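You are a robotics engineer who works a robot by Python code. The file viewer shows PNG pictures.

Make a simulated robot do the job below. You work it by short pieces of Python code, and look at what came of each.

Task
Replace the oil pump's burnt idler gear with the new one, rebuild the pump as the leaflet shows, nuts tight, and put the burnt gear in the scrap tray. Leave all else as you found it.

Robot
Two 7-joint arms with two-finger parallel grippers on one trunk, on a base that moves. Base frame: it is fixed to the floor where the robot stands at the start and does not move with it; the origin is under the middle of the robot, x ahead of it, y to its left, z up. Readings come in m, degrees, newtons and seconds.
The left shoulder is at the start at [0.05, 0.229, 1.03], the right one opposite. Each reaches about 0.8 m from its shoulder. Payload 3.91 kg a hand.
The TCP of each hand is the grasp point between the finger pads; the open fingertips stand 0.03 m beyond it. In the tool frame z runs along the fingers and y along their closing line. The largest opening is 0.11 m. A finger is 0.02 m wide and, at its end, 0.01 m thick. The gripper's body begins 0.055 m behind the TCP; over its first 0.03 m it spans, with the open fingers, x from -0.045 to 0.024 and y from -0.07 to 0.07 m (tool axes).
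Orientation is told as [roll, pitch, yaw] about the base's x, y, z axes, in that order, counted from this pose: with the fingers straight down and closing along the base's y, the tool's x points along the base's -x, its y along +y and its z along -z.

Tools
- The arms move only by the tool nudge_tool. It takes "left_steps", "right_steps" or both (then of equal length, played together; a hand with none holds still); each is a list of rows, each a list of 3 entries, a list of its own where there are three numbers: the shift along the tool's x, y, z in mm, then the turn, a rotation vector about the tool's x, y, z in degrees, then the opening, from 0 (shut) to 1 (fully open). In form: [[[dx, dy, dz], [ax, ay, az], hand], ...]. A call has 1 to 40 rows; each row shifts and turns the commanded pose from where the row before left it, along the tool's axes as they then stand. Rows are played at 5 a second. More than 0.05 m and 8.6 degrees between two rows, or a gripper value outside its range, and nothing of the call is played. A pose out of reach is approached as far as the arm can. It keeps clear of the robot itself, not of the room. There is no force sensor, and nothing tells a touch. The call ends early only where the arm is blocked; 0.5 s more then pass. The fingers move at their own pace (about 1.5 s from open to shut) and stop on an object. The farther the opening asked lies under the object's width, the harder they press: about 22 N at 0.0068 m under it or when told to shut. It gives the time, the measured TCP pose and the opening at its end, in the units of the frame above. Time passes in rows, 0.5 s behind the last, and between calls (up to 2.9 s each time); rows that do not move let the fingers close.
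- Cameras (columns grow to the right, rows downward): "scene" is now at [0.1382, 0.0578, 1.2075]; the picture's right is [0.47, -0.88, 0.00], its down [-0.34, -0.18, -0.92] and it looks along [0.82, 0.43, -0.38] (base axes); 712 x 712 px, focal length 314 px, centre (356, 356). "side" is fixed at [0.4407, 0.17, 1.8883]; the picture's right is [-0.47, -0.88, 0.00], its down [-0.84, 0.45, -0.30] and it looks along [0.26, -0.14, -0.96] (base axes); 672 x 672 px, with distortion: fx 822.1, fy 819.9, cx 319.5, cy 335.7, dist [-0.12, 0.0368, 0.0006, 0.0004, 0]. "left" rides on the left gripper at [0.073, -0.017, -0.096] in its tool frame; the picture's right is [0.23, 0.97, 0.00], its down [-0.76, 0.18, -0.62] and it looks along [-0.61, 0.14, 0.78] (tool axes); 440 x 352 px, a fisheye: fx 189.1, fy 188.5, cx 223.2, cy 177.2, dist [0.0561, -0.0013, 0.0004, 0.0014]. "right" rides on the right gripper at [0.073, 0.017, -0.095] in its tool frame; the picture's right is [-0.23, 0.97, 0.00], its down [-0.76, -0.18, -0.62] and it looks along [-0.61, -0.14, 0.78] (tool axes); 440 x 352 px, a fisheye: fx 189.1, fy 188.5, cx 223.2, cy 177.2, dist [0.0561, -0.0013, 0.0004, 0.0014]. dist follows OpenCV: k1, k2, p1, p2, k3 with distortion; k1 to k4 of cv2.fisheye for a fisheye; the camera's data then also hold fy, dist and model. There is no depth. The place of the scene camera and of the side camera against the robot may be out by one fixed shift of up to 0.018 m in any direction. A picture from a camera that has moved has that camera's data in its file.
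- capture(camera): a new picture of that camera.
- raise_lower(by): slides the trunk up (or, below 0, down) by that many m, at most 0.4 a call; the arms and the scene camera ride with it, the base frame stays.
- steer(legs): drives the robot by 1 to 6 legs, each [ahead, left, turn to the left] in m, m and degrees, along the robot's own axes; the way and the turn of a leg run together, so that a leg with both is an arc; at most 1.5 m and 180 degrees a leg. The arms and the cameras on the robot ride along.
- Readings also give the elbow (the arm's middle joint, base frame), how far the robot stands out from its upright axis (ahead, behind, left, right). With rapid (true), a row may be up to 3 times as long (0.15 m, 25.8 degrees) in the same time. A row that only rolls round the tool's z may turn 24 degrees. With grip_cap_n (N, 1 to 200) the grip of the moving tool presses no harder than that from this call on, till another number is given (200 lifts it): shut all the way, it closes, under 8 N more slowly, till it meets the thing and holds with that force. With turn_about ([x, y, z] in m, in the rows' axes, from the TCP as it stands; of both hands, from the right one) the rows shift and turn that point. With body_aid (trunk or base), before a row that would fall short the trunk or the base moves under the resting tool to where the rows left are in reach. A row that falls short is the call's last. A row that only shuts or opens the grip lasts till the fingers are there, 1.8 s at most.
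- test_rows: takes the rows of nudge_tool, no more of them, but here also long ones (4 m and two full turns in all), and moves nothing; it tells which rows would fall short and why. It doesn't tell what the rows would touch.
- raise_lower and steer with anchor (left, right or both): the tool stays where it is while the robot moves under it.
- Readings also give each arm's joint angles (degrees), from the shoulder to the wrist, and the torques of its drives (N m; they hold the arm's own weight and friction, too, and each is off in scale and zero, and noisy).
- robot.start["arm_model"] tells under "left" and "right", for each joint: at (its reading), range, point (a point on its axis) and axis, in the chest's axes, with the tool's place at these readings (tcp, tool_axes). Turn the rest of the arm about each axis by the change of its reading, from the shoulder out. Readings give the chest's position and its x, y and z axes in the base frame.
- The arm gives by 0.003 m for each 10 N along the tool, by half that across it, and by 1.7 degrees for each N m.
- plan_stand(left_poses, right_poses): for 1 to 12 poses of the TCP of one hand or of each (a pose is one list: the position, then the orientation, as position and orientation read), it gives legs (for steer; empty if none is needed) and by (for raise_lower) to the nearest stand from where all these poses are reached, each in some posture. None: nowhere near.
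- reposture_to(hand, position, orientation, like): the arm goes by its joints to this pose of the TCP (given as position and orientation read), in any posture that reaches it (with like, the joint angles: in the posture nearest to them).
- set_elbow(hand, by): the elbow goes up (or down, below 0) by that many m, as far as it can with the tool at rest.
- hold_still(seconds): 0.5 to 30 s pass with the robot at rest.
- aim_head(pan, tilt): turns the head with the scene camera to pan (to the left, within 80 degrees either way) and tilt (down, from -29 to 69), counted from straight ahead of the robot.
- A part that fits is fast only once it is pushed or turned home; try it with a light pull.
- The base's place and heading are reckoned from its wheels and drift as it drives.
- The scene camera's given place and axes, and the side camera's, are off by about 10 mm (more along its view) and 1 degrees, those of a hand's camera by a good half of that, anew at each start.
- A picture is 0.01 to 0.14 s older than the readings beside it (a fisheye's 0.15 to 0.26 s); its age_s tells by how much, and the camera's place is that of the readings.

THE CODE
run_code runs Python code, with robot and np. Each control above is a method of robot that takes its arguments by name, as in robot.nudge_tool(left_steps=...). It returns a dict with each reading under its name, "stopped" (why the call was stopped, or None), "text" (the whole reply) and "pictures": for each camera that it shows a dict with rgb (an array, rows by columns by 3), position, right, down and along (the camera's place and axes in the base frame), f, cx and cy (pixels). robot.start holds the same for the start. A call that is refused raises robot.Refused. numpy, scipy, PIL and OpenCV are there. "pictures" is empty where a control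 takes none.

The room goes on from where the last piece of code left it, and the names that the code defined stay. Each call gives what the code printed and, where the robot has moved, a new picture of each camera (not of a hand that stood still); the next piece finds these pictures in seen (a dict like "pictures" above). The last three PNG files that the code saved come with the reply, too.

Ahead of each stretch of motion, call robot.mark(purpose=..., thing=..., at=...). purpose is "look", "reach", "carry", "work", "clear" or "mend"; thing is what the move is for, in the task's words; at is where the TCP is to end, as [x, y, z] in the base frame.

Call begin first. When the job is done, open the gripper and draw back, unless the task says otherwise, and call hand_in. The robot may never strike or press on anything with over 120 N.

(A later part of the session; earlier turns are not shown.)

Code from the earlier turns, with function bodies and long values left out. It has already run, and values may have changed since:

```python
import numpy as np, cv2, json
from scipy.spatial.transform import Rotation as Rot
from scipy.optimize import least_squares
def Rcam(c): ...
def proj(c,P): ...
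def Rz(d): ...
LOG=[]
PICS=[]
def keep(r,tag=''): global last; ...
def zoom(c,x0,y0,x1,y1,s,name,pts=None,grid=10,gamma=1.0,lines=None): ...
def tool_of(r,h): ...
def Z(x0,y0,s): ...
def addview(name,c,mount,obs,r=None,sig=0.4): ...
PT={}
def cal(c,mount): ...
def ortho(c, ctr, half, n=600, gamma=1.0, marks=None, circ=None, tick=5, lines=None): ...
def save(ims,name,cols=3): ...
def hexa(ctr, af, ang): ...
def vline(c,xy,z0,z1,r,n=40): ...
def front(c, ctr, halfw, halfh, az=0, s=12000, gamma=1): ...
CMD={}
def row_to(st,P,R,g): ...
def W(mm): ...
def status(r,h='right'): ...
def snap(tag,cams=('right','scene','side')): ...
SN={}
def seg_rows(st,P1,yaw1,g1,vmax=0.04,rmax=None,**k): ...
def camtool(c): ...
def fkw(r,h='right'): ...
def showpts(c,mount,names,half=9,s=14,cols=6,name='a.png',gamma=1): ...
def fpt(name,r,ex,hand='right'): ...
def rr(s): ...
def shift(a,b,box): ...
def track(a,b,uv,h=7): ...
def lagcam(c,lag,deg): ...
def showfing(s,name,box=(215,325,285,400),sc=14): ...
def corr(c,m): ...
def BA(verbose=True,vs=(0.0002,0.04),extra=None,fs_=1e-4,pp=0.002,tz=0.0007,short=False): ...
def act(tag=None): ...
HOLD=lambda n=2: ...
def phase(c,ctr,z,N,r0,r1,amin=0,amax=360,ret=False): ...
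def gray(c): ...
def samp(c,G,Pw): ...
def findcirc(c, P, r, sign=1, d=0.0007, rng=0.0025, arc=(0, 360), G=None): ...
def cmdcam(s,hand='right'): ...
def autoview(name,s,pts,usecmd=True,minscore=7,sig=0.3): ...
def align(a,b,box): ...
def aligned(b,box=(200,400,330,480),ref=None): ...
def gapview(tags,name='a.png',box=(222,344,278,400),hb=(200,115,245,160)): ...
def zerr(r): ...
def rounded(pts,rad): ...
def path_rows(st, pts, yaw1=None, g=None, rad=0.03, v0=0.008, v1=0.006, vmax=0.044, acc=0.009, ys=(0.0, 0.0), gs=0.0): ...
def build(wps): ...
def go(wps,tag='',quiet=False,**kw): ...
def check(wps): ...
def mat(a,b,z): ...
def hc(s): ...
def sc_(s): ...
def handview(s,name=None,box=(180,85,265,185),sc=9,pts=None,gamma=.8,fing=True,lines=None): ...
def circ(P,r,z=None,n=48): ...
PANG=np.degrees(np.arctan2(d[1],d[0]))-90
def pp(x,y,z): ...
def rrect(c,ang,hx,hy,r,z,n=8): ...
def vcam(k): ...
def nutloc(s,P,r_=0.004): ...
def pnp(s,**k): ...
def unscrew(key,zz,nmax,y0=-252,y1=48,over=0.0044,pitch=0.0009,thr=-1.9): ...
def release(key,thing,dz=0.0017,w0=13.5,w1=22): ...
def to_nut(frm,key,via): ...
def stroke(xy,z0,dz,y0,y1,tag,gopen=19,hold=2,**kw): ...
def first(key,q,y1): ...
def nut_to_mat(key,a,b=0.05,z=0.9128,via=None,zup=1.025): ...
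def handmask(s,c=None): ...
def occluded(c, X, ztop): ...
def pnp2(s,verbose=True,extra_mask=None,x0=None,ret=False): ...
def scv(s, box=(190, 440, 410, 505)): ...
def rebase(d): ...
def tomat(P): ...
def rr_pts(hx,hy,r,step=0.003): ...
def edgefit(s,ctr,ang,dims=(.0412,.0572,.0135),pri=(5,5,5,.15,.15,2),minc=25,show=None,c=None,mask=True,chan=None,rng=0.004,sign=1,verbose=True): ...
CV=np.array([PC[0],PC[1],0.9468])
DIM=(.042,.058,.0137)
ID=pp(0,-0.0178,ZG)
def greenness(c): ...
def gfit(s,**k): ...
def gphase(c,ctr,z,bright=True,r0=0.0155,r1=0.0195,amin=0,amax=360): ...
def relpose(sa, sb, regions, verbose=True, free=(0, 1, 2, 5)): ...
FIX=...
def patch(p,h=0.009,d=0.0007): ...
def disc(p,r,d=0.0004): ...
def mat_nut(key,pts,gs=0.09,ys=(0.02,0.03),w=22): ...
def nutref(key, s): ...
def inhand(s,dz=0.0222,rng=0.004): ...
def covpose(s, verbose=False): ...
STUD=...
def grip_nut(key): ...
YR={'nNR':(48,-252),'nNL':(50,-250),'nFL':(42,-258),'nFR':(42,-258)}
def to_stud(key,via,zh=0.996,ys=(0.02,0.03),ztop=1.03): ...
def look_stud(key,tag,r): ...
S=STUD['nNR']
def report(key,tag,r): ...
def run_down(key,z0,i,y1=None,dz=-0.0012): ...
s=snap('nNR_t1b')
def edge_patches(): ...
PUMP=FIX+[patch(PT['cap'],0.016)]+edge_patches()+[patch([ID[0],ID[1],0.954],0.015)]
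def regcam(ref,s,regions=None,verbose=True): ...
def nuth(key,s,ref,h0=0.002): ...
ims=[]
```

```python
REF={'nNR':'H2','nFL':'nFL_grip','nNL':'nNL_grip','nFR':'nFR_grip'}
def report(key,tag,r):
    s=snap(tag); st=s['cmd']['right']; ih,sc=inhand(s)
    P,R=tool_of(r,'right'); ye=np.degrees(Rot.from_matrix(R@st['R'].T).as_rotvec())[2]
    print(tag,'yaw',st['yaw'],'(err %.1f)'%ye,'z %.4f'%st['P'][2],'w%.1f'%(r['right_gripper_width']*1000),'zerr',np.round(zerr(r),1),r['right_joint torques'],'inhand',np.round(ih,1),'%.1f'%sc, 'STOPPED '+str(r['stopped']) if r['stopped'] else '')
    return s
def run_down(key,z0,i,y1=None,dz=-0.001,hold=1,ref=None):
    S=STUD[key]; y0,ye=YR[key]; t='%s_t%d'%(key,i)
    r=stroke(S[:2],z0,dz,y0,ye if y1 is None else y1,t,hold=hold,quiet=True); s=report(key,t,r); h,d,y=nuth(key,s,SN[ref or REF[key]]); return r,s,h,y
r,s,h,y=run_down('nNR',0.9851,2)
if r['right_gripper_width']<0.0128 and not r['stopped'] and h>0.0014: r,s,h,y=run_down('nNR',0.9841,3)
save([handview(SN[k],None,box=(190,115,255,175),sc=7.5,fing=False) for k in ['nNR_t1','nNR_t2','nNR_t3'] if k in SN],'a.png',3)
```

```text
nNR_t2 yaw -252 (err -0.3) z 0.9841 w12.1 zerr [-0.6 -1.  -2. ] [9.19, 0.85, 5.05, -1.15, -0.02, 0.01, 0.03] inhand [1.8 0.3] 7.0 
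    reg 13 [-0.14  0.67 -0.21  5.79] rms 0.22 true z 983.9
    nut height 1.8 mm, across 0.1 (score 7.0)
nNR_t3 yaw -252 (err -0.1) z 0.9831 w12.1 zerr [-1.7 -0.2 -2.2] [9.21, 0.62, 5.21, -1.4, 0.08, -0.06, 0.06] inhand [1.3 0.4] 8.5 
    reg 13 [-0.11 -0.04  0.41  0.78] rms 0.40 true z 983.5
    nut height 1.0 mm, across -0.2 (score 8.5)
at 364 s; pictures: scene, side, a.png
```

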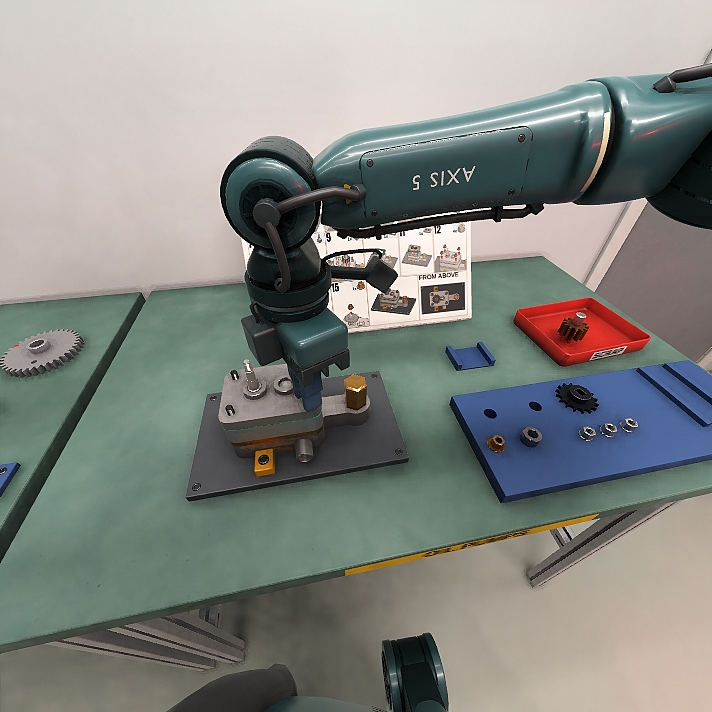

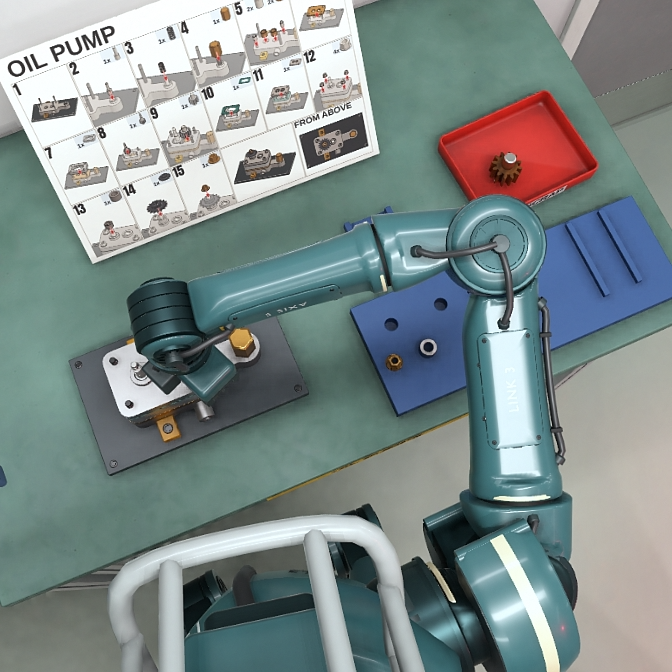

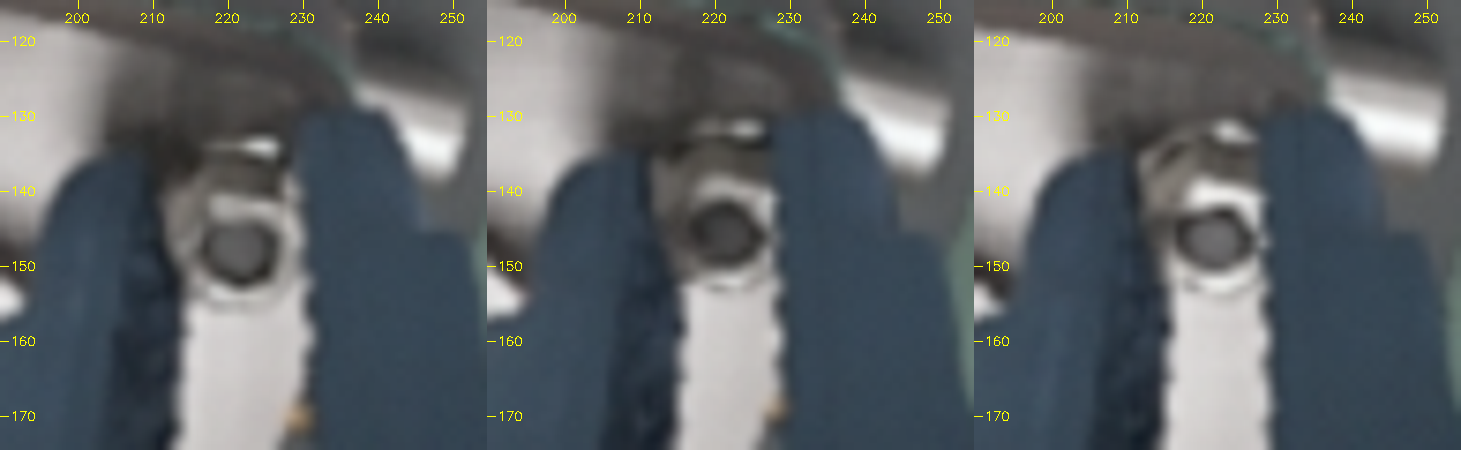

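```python
def tq(r):
    P,R=tool_of(r,'right'); st=CMD['right']; return np.degrees(Rot.from_matrix(R@st['R'].T).as_rotvec())[2]
def feel(key,ymin,step=22,wmax=0.0128,tmax=0.22,dzs=-0.00007):
    S=STUD[key]
    while CMD['right']['yaw']-step>=ymin-1e-6:
        st=CMD['right']; r=go([dict(P=st['P']+[0,0,dzs],yaw=st['yaw']-step,rmax=23.5,n=1)],key+'_f',quiet=True)
        print('   yaw %.0f err %.1f w%.1f'%(CMD['right']['yaw'],tq(r),r['right_gripper_width']*1000),r['right_joint torques'],r['stopped'] or '')
        if r['stopped'] or r['right_gripper_width']>wmax or abs(r['right_joint torques'][6])>tmax: return r,True
    return r,False
r=stroke(S[:2],0.9828,-0.0005,48,48-141,'nNR_t4',hold=0,quiet=True); s=report('nNR','nNR_t4',r)
if r['right_gripper_width']<0.0128 and not r['stopped']: r,hit=feel('nNR',-252)
s=report('nNR','nNR_t5',r)
handview(s,'a.png',box=(190,115,255,175),sc=9,fing=False)
```

```text
nNR_t4 yaw -93 (err -0.1) z 0.9823 w12.1 zerr [-0.8 -0.3 -0.8] [9.28, -0.99, 6.0, -0.05, 0.45, -0.33, 0.05] inhand [1.8 0.1] 6.3 
   yaw -115 err -0.2 w12.1 [9.38, -0.31, 5.75, -0.94, 0.08, -0.35, 0.1] 
   yaw -137 err -0.1 w12.1 [9.14, -0.34, 5.88, -1.19, 0.0, -0.41, 0.1] 
   yaw -159 err 0.0 w12.1 [9.31, -0.27, 5.9, -0.98, -0.04, -0.43, 0.17] 
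   yaw -181 err 0.1 w12.1 [9.6, 1.0, 5.68, -1.82, -0.27, 0.1, 0.14] 
   yaw -203 err 0.2 w12.1 [9.98, 0.98, 5.32, -2.11, -0.44, 0.09, 0.14] 
   yaw -225 err 0.2 w12.1 [9.19, 0.63, 5.7, -1.22, 0.11, 0.11, 0.12] 
   yaw -247 err 0.1 w12.2 [8.83, 0.68, 5.33, -1.62, 0.08, 0.09, 0.16] 
nNR_t5 yaw -247 (err 0.1) z 0.9818 w12.2 zerr [-1.2 -1.9 -1. ] [8.83, 0.68, 5.33, -1.62, 0.08, 0.09, 0.16] inhand [1.5 0.3] 7.8
at 376 s; pictures: scene, right, side, a.png
```

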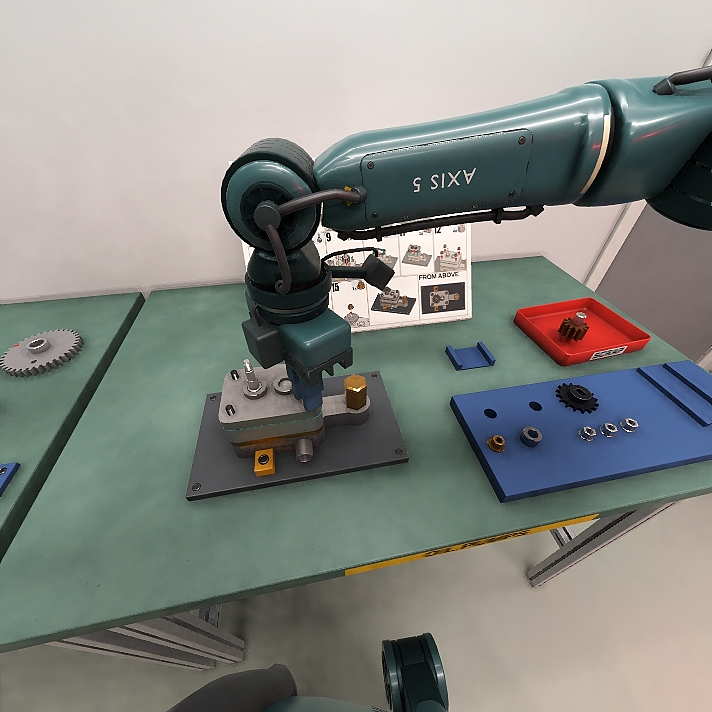

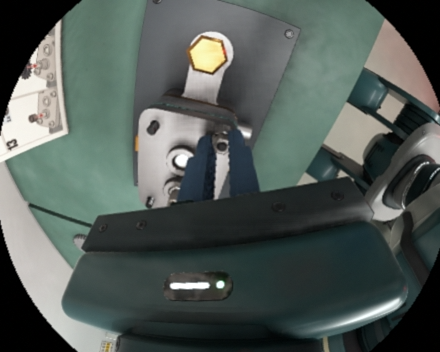

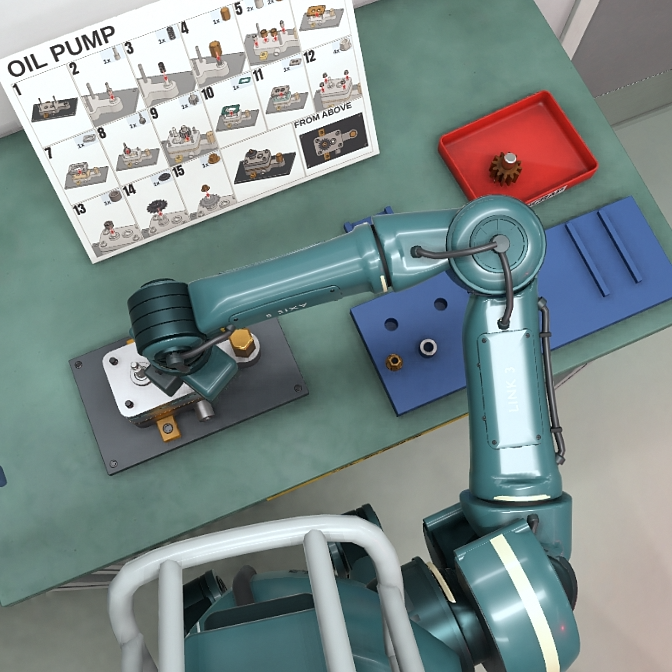

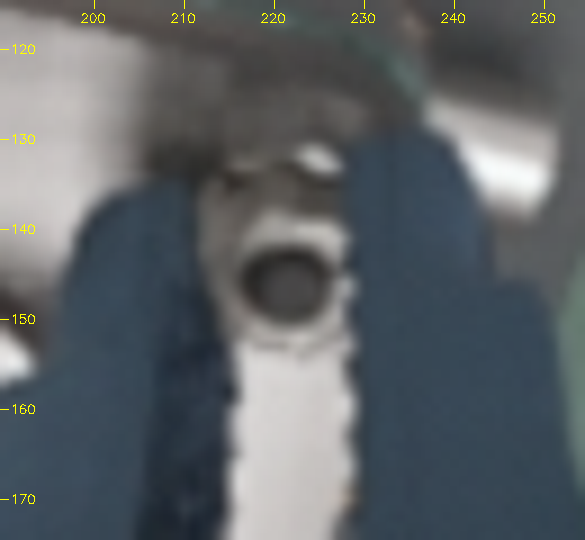

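```python
h,d,y=nuth('nNR',s,SN['H2'],h0=0)
for t,r_ in LOG[-400:]:
    if isinstance(r_,dict) and 'right_joint torques' in r_ and (t.startswith('n') or t[:1] in 'DEH'): print(t,'yaw',r_['cmd']['right']['yaw'] if 'right' in r_['cmd'] else r_['cmd']['yaw'],r_['right_joint torques'][6],r_['right_gripper_width'],end=' | ')
```

```text
reg 14 [-0.14  0.28  0.29  0.47] rms 0.24 true z 982.1
    nut height -0.2 mm, across 0.1 (score 7.8)
D0 yaw 34.3 -0.02 0.0123 | D1 yaw 34.3 -0.01 0.0123 | E1 yaw -5.7 -0.02 0.0123 | E2 yaw -5.7 -0.03 0.0123 | E3 yaw -5.7 0.07 0.0123 | E4 yaw -5.7 0.07 0.0242 | H1 yaw -245.5 -0.04 0.0217 | H2 yaw -245.5 0.03 0.0123 | H3 yaw 48 -0.03 0.0123 | nNR_u0 yaw 48 -0.02 0.0123 | nNR_u1 yaw 48 0.0 0.0123 | nNR_u2 yaw 48 -0.04 0.0123 | nNR_u3 yaw 48 0.02 0.0123 | nNR_down yaw -95.5 -0.06 0.0123 | nNR_rel yaw -95.5 0.03 0.0226 | nFL_over yaw -245.5 -0.02 0.0195 | nFL_grip yaw -245.5 -0.04 0.0124 | nFL_s1 yaw 42 -0.03 0.0123 | nFL_u0 yaw 42 -0.03 0.0123 | nFL_u1 yaw 42 -0.05 0.0123 | nFL_u2 yaw 42 -0.07 0.0123 | nFL_u3 yaw 42 -0.03 0.0123 | nFL_down yaw -95.5 -0.07 0.0123 | nFL_rel yaw -95.5 0.05 0.0221 | nNL_over yaw -245.5 -0.06 0.0199 | nNL_grip yaw -245.5 0.02 0.0122 | nNL_s1 yaw 50 -0.01 0.0121 | nNL_u0 yaw 50 -0.07 0.0121 | nNL_u1 yaw 50 -0.04 0.0121 | nNL_u2 yaw 50 -0.03 0.0121 | nNL_u3 yaw 50 -0.04 0.0121 | nNL_down yaw -95.5 0.08 0.0121 | nNL_rel yaw -95.5 0.02 0.0214 | nFR_over yaw -245.5 -0.02 0.0206 | nFR_grip yaw -245.5 0.0 0.0125 | nFR_s1 yaw 42 -0.07 0.0124 | nFR_u0 yaw 42 0.07 0.0124 | nFR_u1 yaw 42 -0.03 0.0124 | nFR_u2 yaw 42 0.01 0.0124 | nFR_u3 yaw 42 0.06 0.0124 | nFR_down yaw -95.5 -0.02 0.0124 | nFR_rel yaw -95.5 -0.06 0.0217 | new_rel yaw -50 -0.03 0.025 | nNR_m yaw -95.5 -0.01 0.022 | nNR_g yaw -95.5 -0.02 0.0122 | nNR_h yaw 48 -0.02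 0.0122 | nNR_i yaw 48 -0.02 0.0123 | nNR_t0 yaw -252 0.01 0.0122 | nNR_t1 yaw -252 0.06 0.015 | nNR_t2 yaw -252 0.03 0.0121 | nNR_t3 yaw -252 0.06 0.0121 | nNR_t4 yaw -93 0.05 0.0121 | nNR_f yaw -115 0.1 0.0121 | nNR_f yaw -137 0.1 0.0121 | nNR_f yaw -159 0.17 0.0121 | nNR_f yaw -181 0.14 0.0121 | nNR_f yaw -203 0.14 0.0121 | nNR_f yaw -225 0.12 0.0121 | nNR_f yaw -247 0.16 0.0122 |
at 376 s; pictures: none, as the robot has not moved
```

```python
L=[r_ for t,r_ in LOG if t in('nNR_t4','nNR_f')]
print([list(r_.get('pictures',{}).keys()) for r_ in L], list(L[0].keys()))
ims=[zoom(r_['pictures']['right'],203,124,241,164,9.5,None) for r_ in L if 'right' in r_.get('pictures',{})]
if ims: save(ims,'a.png',4)
```

```text
[[], [], [], [], [], [], [], []] ['stopped', 'text', 'time_s', 'left_position', 'left_orientation', 'left_gripper_width', 'left_joint angles', 'left_joint torques', 'left_elbow', 'right_position', 'right_orientation', 'right_gripper_width', 'right_joint angles', 'right_joint torques', 'right_elbow', "right joints allow a turn about the tool's z of", 'trunk travel left (down, up)', 'robot x, y, heading', 'stands out', 'chest position', 'chest axes', 'head pan, tilt', 'cmd']
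at 376 s; pictures: none, as the robot has not moved
```

```python
L=[p for p in PICS if p['tag'] in('nNR_t4','nNR_f') and p['cam']=='right']; print(len(L),len(PICS),[(p['tag'],p['cam']) for p in PICS[-10:]])
ims=[zoom(p['c'],203,124,241,164,9.5,None) for p in L]
if not ims: ims=[zoom(SN[k]['right'],203,124,241,164,9.5,None) for k in ['H2','nNR_t0','nNR_t1','nNR_t2','nNR_t3','nNR_t4','nNR_t5']]
save(ims,'a.png',4)
print(last['text'])
```

```text
0 8 [('start', 'scene'), ('start', 'right'), ('start', 'left'), ('start', 'side'), ('stand', 'scene'), ('stand', 'right'), ('stand', 'left'), ('stand', 'side')]
time_s: 374.5
left_position: [0.6779, 0.4631, 1.122]
left_orientation: [0.0, 0.0, -4.6]
left_gripper_width: 0.1098
left_joint angles: [-14.7, 132.4, 41.1, 115.7, -44.9, 88.1, -133.9]
left_joint torques: [8.32, 6.07, 3.0, -4.01, 0.04, -0.01, -0.08]
left_elbow: [0.4754, 0.6853, 1.3063]
right_position: [0.7098, 0.1878, 0.9806]
right_orientation: [-0.1, -0.2, 113.1]
right_gripper_width: 0.0122
right_joint angles: [111.6, 20.9, -100.8, 105.3, -71.2, 82.1, 143.4]
right_joint torques: [8.83, 0.68, 5.33, -1.62, 0.08, 0.09, 0.16]
right_elbow: [0.6246, -0.1004, 1.2026]
right joints allow a turn about the tool's z of: [30.0, -320.0]
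trunk travel left (down, up): [-0.318, 0.185]
robot x, y, heading: [0.3203, 0.2446, -4.3]
stands out: [0.453, 0.295, 0.523, 0.379]
chest position: [0.3213, 0.2473, 1.0991]
chest axes: [[0.9968, -0.0795, -0.0003], [0.0795, 0.9968, 0.0], [0.0003, 0.0, 1.0]]
head pan, tilt: [-12.0, 42.0]
at 376 s; pictures: a.png
```

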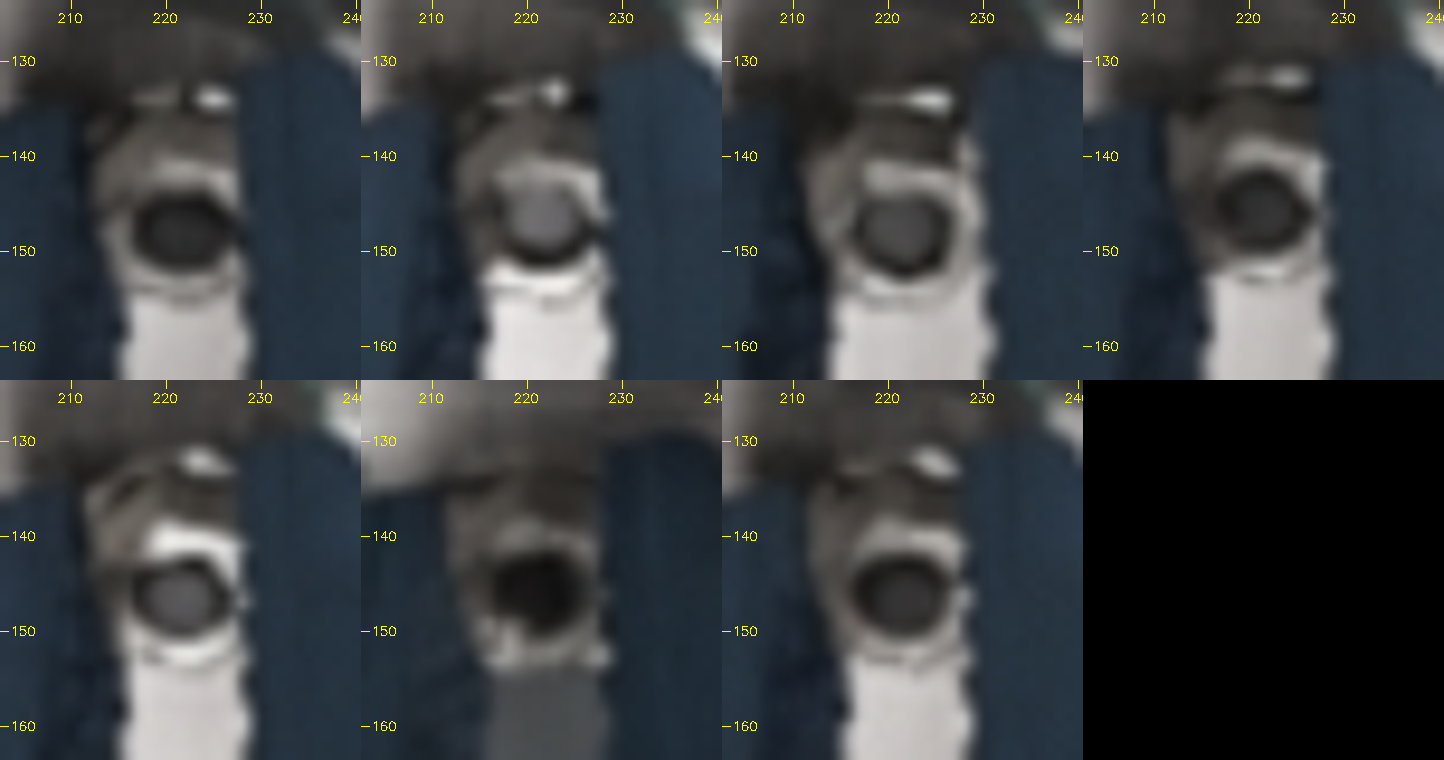

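```python
st=CMD['right']; r=go([dict(P=st['P']+[0,0,-0.0001],yaw=-270,rmax=23.5,n=1),HOLD(1)],'nNR_t6',quiet=True); s=report('nNR','nNR_t6',r)
save([zoom(SN[k]['right'],203,124,241,164,12,None) for k in ['nNR_t5','nNR_t6']],'a.png',2)
```

```text
nNR_t6 yaw -270 (err 0.2) z 0.9817 w12.2 zerr [-1.2 -2.  -0.5] [9.42, 0.68, 5.5, -1.43, 0.18, 0.1, 0.2] inhand [1.4 0.2] 10.1
at 376 s; pictures: scene, right, side, a.png
```

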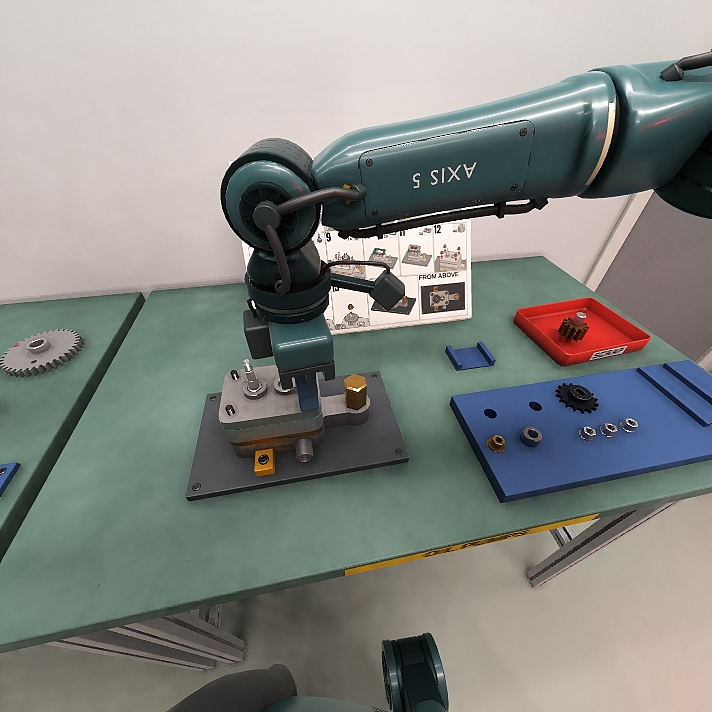

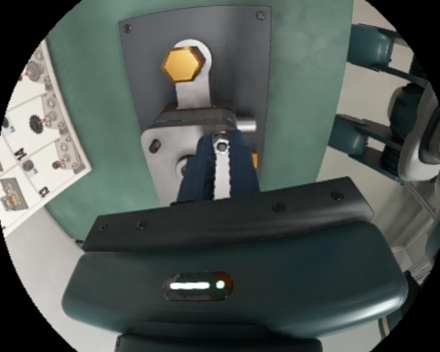

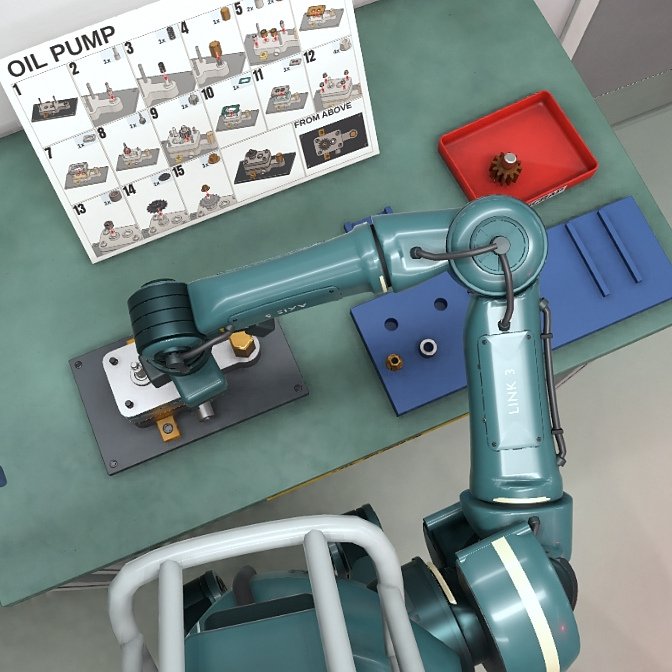

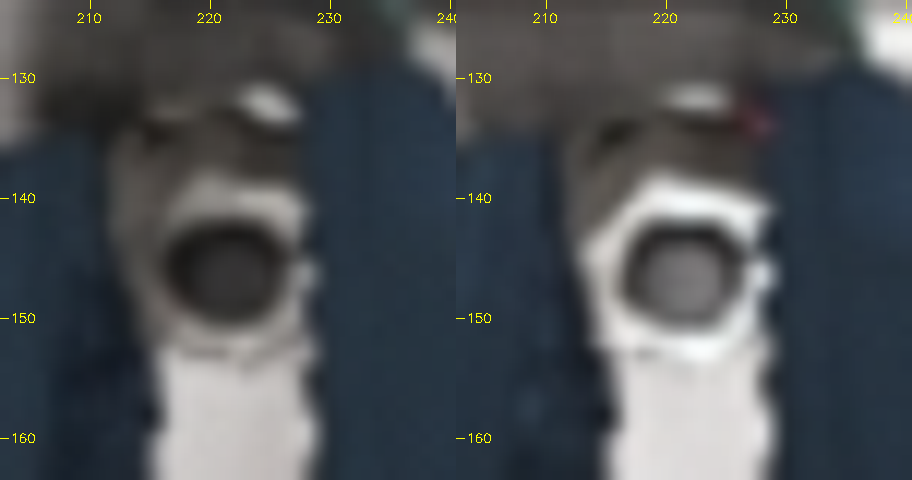

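```python
def feel(key,ymin,step=22,wmax=0.0128,tmax=0.33,dzs=-0.00003):
    S=STUD.get(key); tags=[]
    while CMD['right']['yaw']-step>=ymin-1e-6:
        st=CMD['right']; r=go([dict(P=st['P']+[0,0,dzs],yaw=st['yaw']-step,rmax=23.5,n=1)],key+'_f',quiet=True)
        t='%s_f%d'%(key,len([k for k in SN if k.startswith(key+'_f')])); snap(t); tags.append(t)
        print('   %s yaw %.0f err %.1f w%.1f'%(t,CMD['right']['yaw'],tq(r),r['right_gripper_width']*1000),r['right_joint torques'],r['stopped'] or '')
        if r['stopped'] or r['right_gripper_width']>wmax or abs(r['right_joint torques'][6])>tmax: return r,True,tags
    return r,False,tags
r=stroke(S[:2],0.9818,0,-90,-112,'nNR_t7',hold=0,quiet=True); s=report('nNR','nNR_t7',r); tags=['nNR_t7']
if r['right_gripper_width']<0.0128 and not r['stopped']: r,hit,tg=feel('nNR',-270); tags+=tg
save([zoom(SN[k]['right'],203,124,241,164,9.5,None) for k in tags],'a.png',4)
```

```text
nNR_t7 yaw -112 (err 0.2) z 0.9818 w13.3 zerr [-1.4 -1.3  0.1] [9.19, 1.21, 5.63, -0.26, 0.17, 0.2, 0.22] inhand [0.5 0.3] 8.1
at 380 s; pictures: scene, right, side, a.png
```

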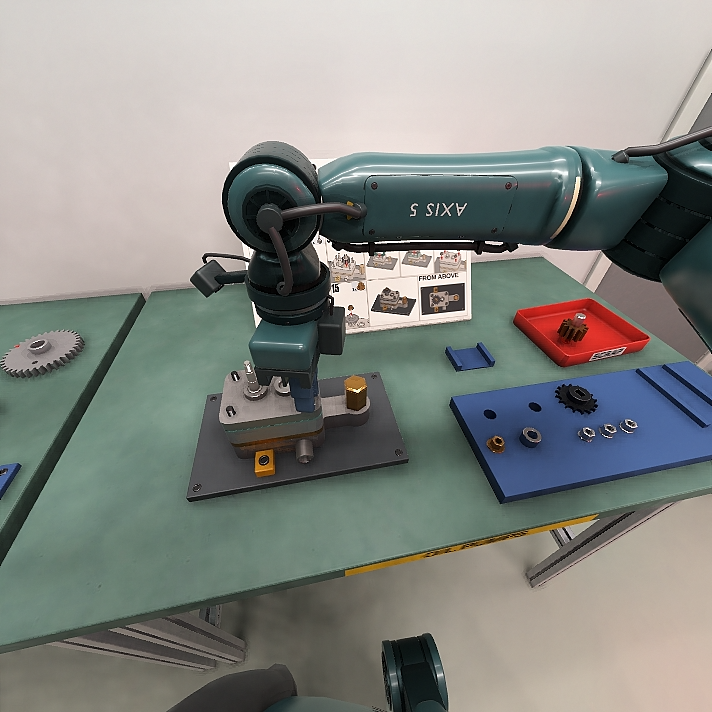

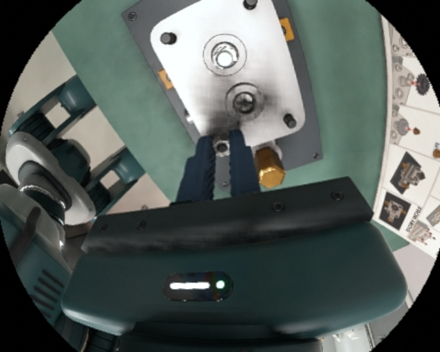

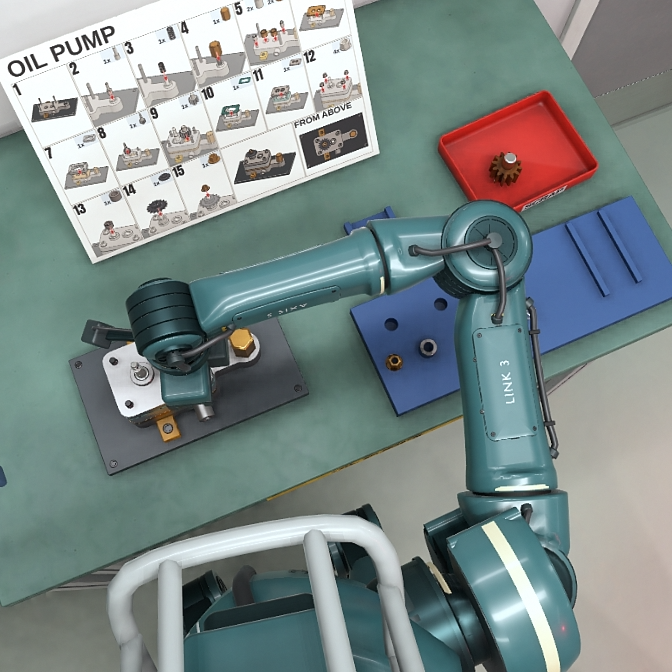

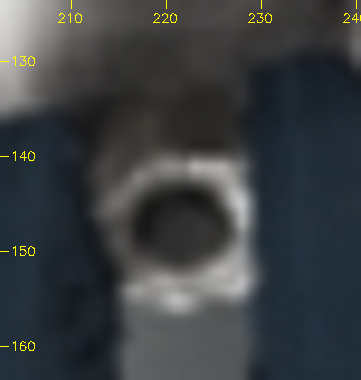

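```python
r=go([dict(yaw=-124,n=1),HOLD(1)],'nNR_t8',quiet=True); s=report('nNR','nNR_t8',r)
ims=[]
for k,ref in (('nNR_t6','H2'),('nNR_t7',None),('nNR_t8',None)):
    d,e,x=covpose(SN[k],True); ims.append(ortho(d,S,0.014,n=480,circ=[0.004,0.0075]))
save(ims,'a.png',3)
```

```text
nNR_t8 yaw -124 (err 0.3) z 0.9818 w13.9 zerr [-1.4 -1.7 -0.1] [8.74, 0.86, 5.65, -0.83, 0.08, -0.03, 0.23] inhand [0.1 0.2] 9.6 
   edgefit n 39 object-expected [ 4.37 -3.57 -1.17 -0.01  0.02 -5.67] med res 0.11
   edgefit n 37 object-expected [ 1.43 -3.23 -0.88  0.18  0.01  0.01] med res 0.97
   edgefit n 85 object-expected [-0.2  -2.27 -0.43  0.02  0.57 -0.68] med res 0.09
at 381 s; pictures: scene, right, side, a.png
```

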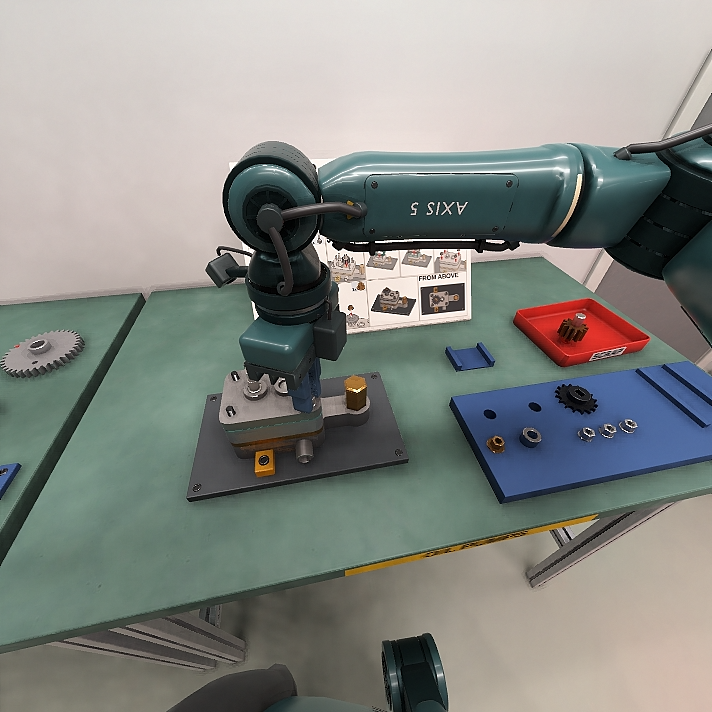

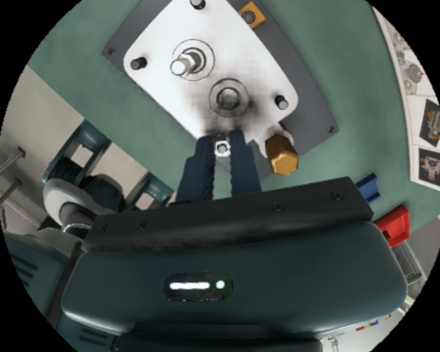

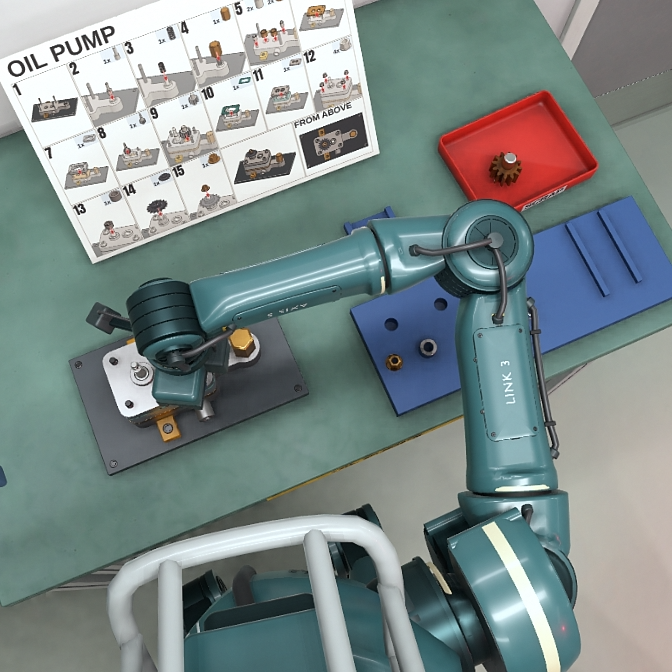

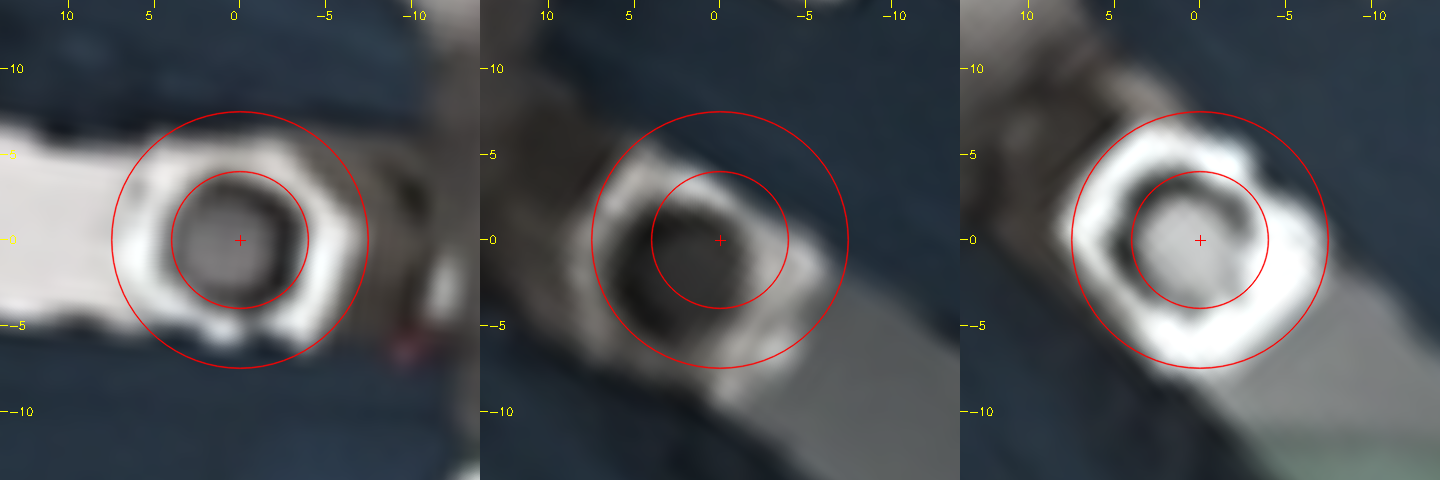

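```python
def leave(thing='cover nut',w=20):
    P0=CMD['right']['P'].copy(); robot.mark(purpose='clear',thing=thing,at=[P0[0],P0[1],1.02])
    r=go([dict(g=W(w),n=1)],'open',quiet=True); return P0
P0=leave()
rebase([-1.5,-1.5,0])
s=mat_nut('nFL',[[P0[0],P0[1],1.02],[0.665,0.04,1.01]],gs=0.03)
q0,q=nutref('nFL',s)
zoom(s['side'],100,330,240,440,8,'c.png'); zoom(s['scene'],200,340,390,480,7,'b.png')
```

```text
t384.7 r P[ 0.6077 -0.1544  0.928 ] err_mm[ 1.9  2.3 -1.8] err_deg[ 0.2 -0.2  0.1] w21.7 q[ 92  91 -88 127 -88  93 -53]
[-1.8 -1.8 -1.3]
   at release [0.12 0.98] 7.5  now [-0.47 -2.11] 7.0
at 385 s; pictures: scene, right, side, a.png, c.png, b.png
```

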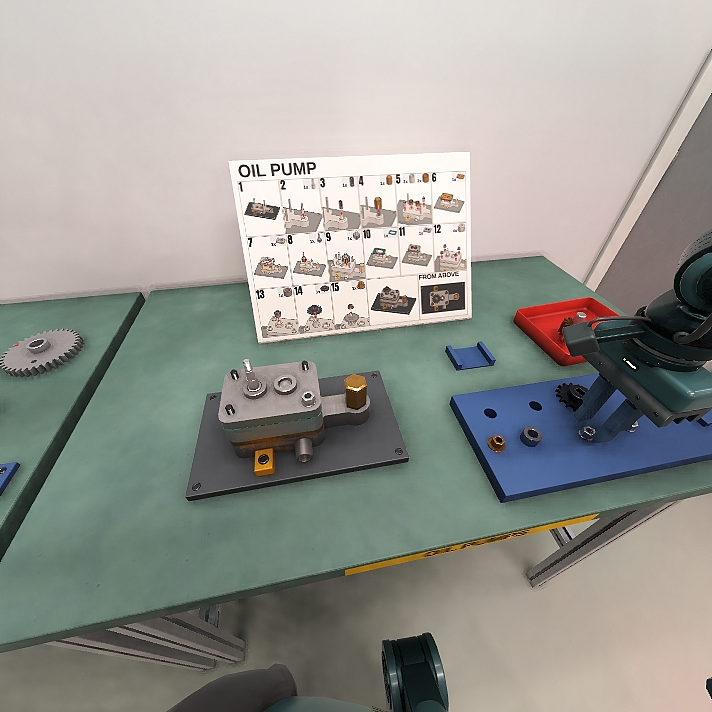

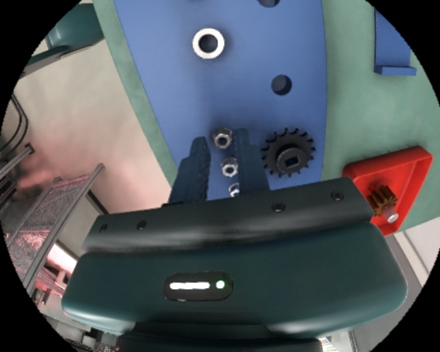

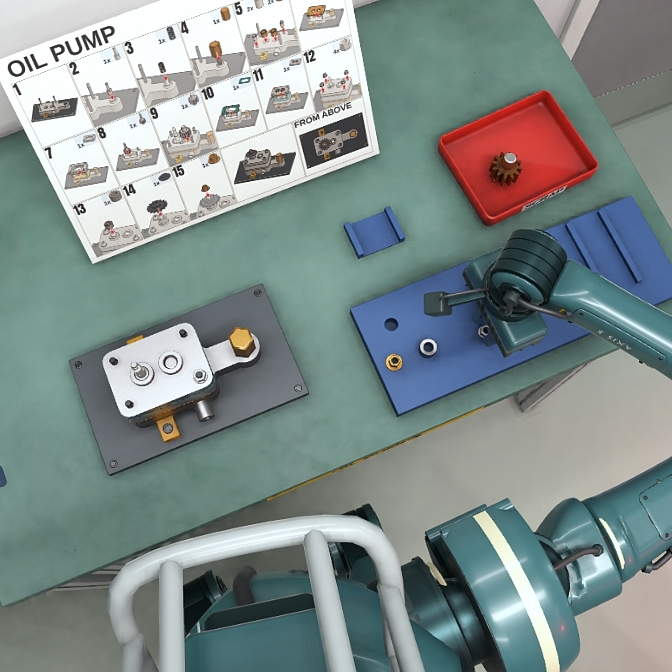

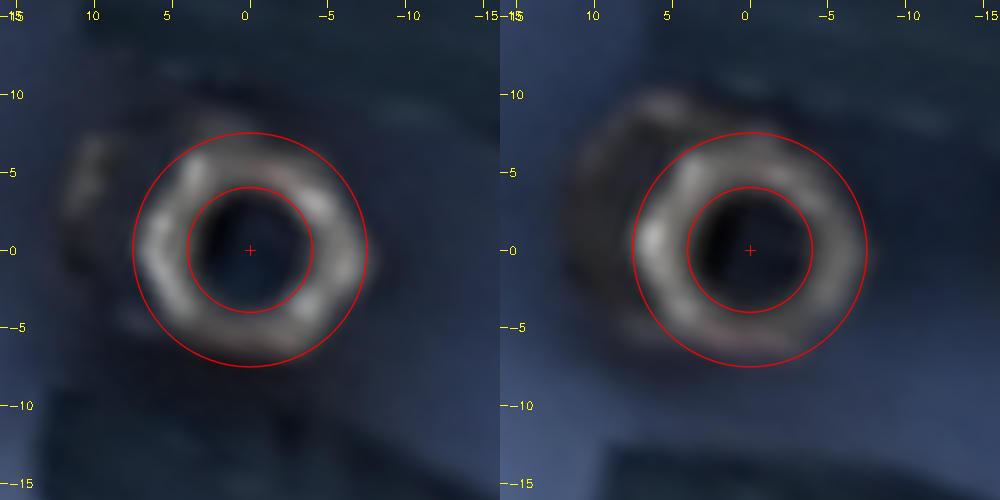

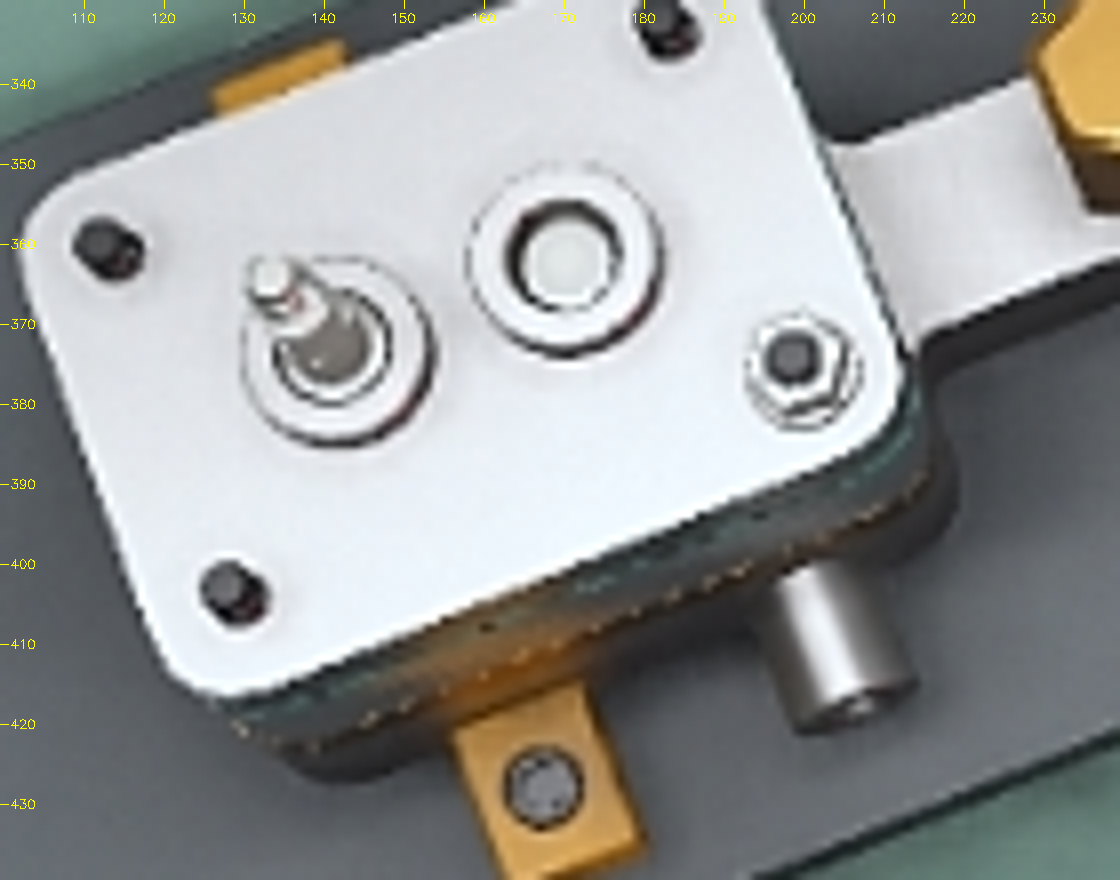

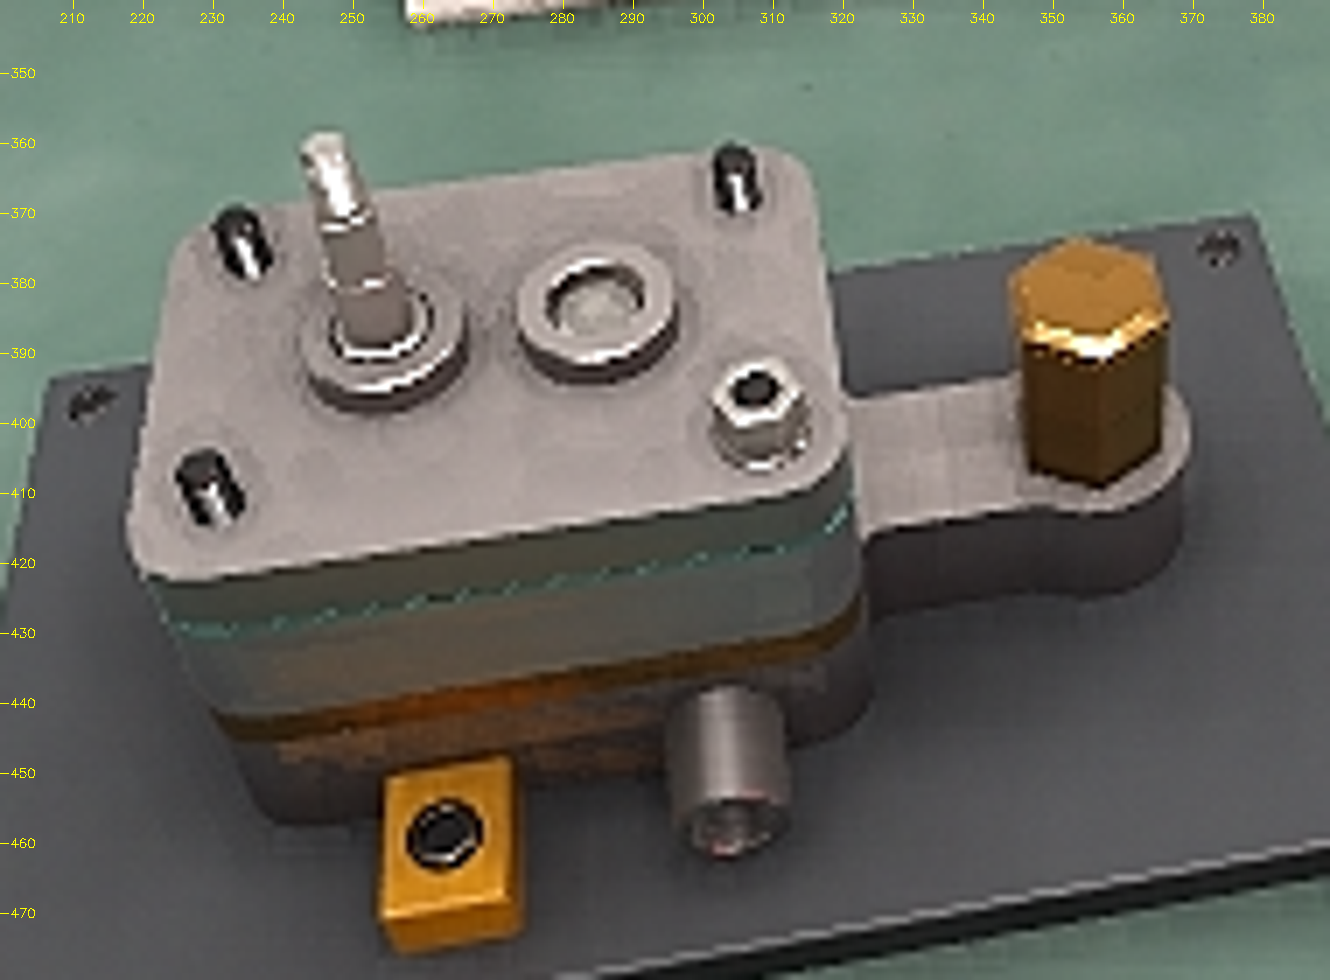

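```python
rebase([0.5,1.7,-1.2])
r,s=grip_nut('nFL'); IH=inhand(s)[0]
assert 0.0115<r['right_gripper_width']<0.0128
handview(s,'a.png',box=(180,105,265,185),sc=7)
```

```text
t386.1 r P[ 0.6064 -0.1557  0.914 ] err_mm[0.6 1.  0.2] err_deg[ 0.2 -0.2  0.1] w12.3 q[ 90  92 -89 127 -89  91 -53]
[ 0.2 -1.2  0.7] [3.48, 0.01, 5.5, 0.24, -0.01, -0.02, 0.01] inhand (array([ 0.6192, -0.0111]), np.float64(6.354276657104492))
at 386 s; pictures: scene, right, side, a.png
```

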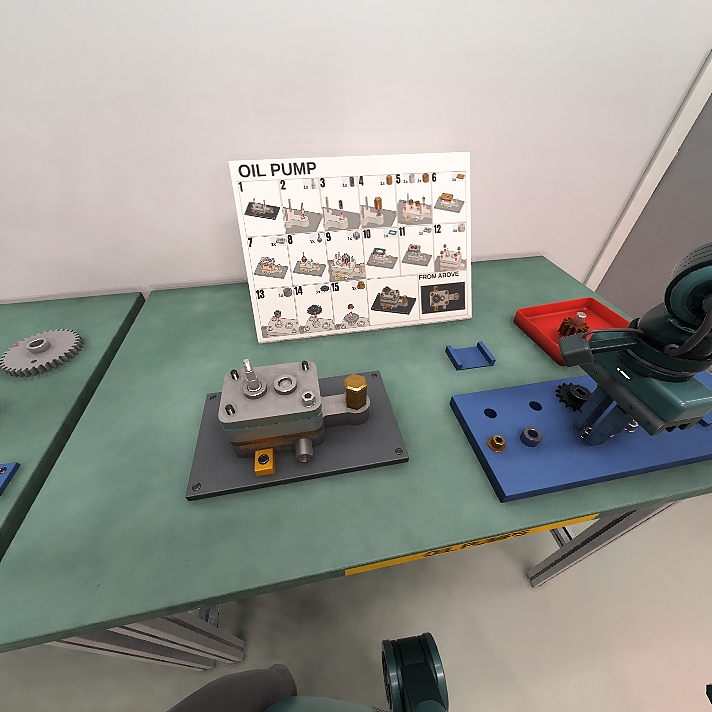

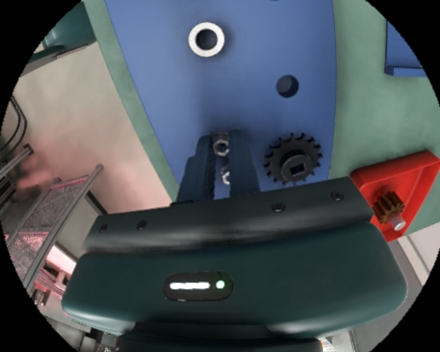

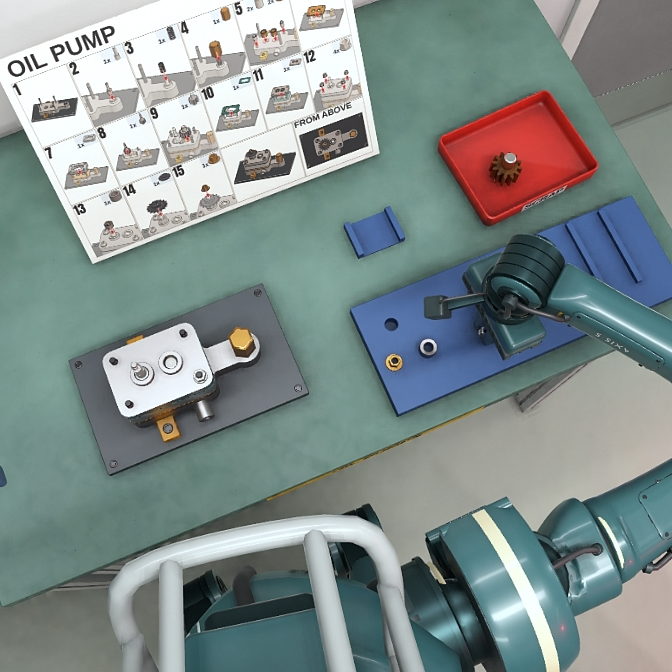

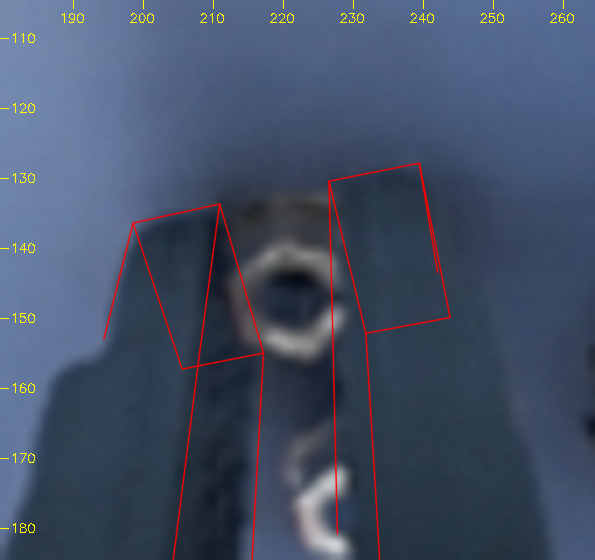

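```python
S=STUD['nFL']
s,d,e,ih=to_stud('nFL',[[0.71,0.06,1.05]],ztop=1.062,ys=(0.02,0.05))
dd,y=regcam(SN['nFL_u0'],s); dd,y=regcam(SN['nFL_s1'],s)
zoom(d,150,70,300,200,6,'a.png',lines=[proj(d,circ([S[0],S[1],z_],r_)) for z_,r_ in((0.958,0.0035),(0.9468,0.0045))])
```

```text
t391.0 r P[0.7749 0.2679 0.9966] err_mm[ 1.3 -0.4  0.6] err_deg[ 0.1  0.2 -0. ] w12.2 q[ 100    3  -87   78  -81   96 -151]
   edgefit n 95 object-expected [ 0.25 -0.28 -2.33  0.11 -0.15 -0.03] med res 0.08
   zerr [ 0.6  0.6 -0.8] [10.13, 1.74, 5.68, -0.56, 0.03, 0.02, -0.04] true-cmd [-0.21  0.33  2.17] inhand [1.93 0.33] 3.5 nut-stud [-1.87 -0.71]
    reg 20 [-0.12  0.39  2.36 -0.02] rms 0.36 true z 998.4
    reg 20 [-0.12  0.44  2.17 -0.02] rms 0.33 true z 998.2
at 391 s; pictures: scene, right, side, a.png
```

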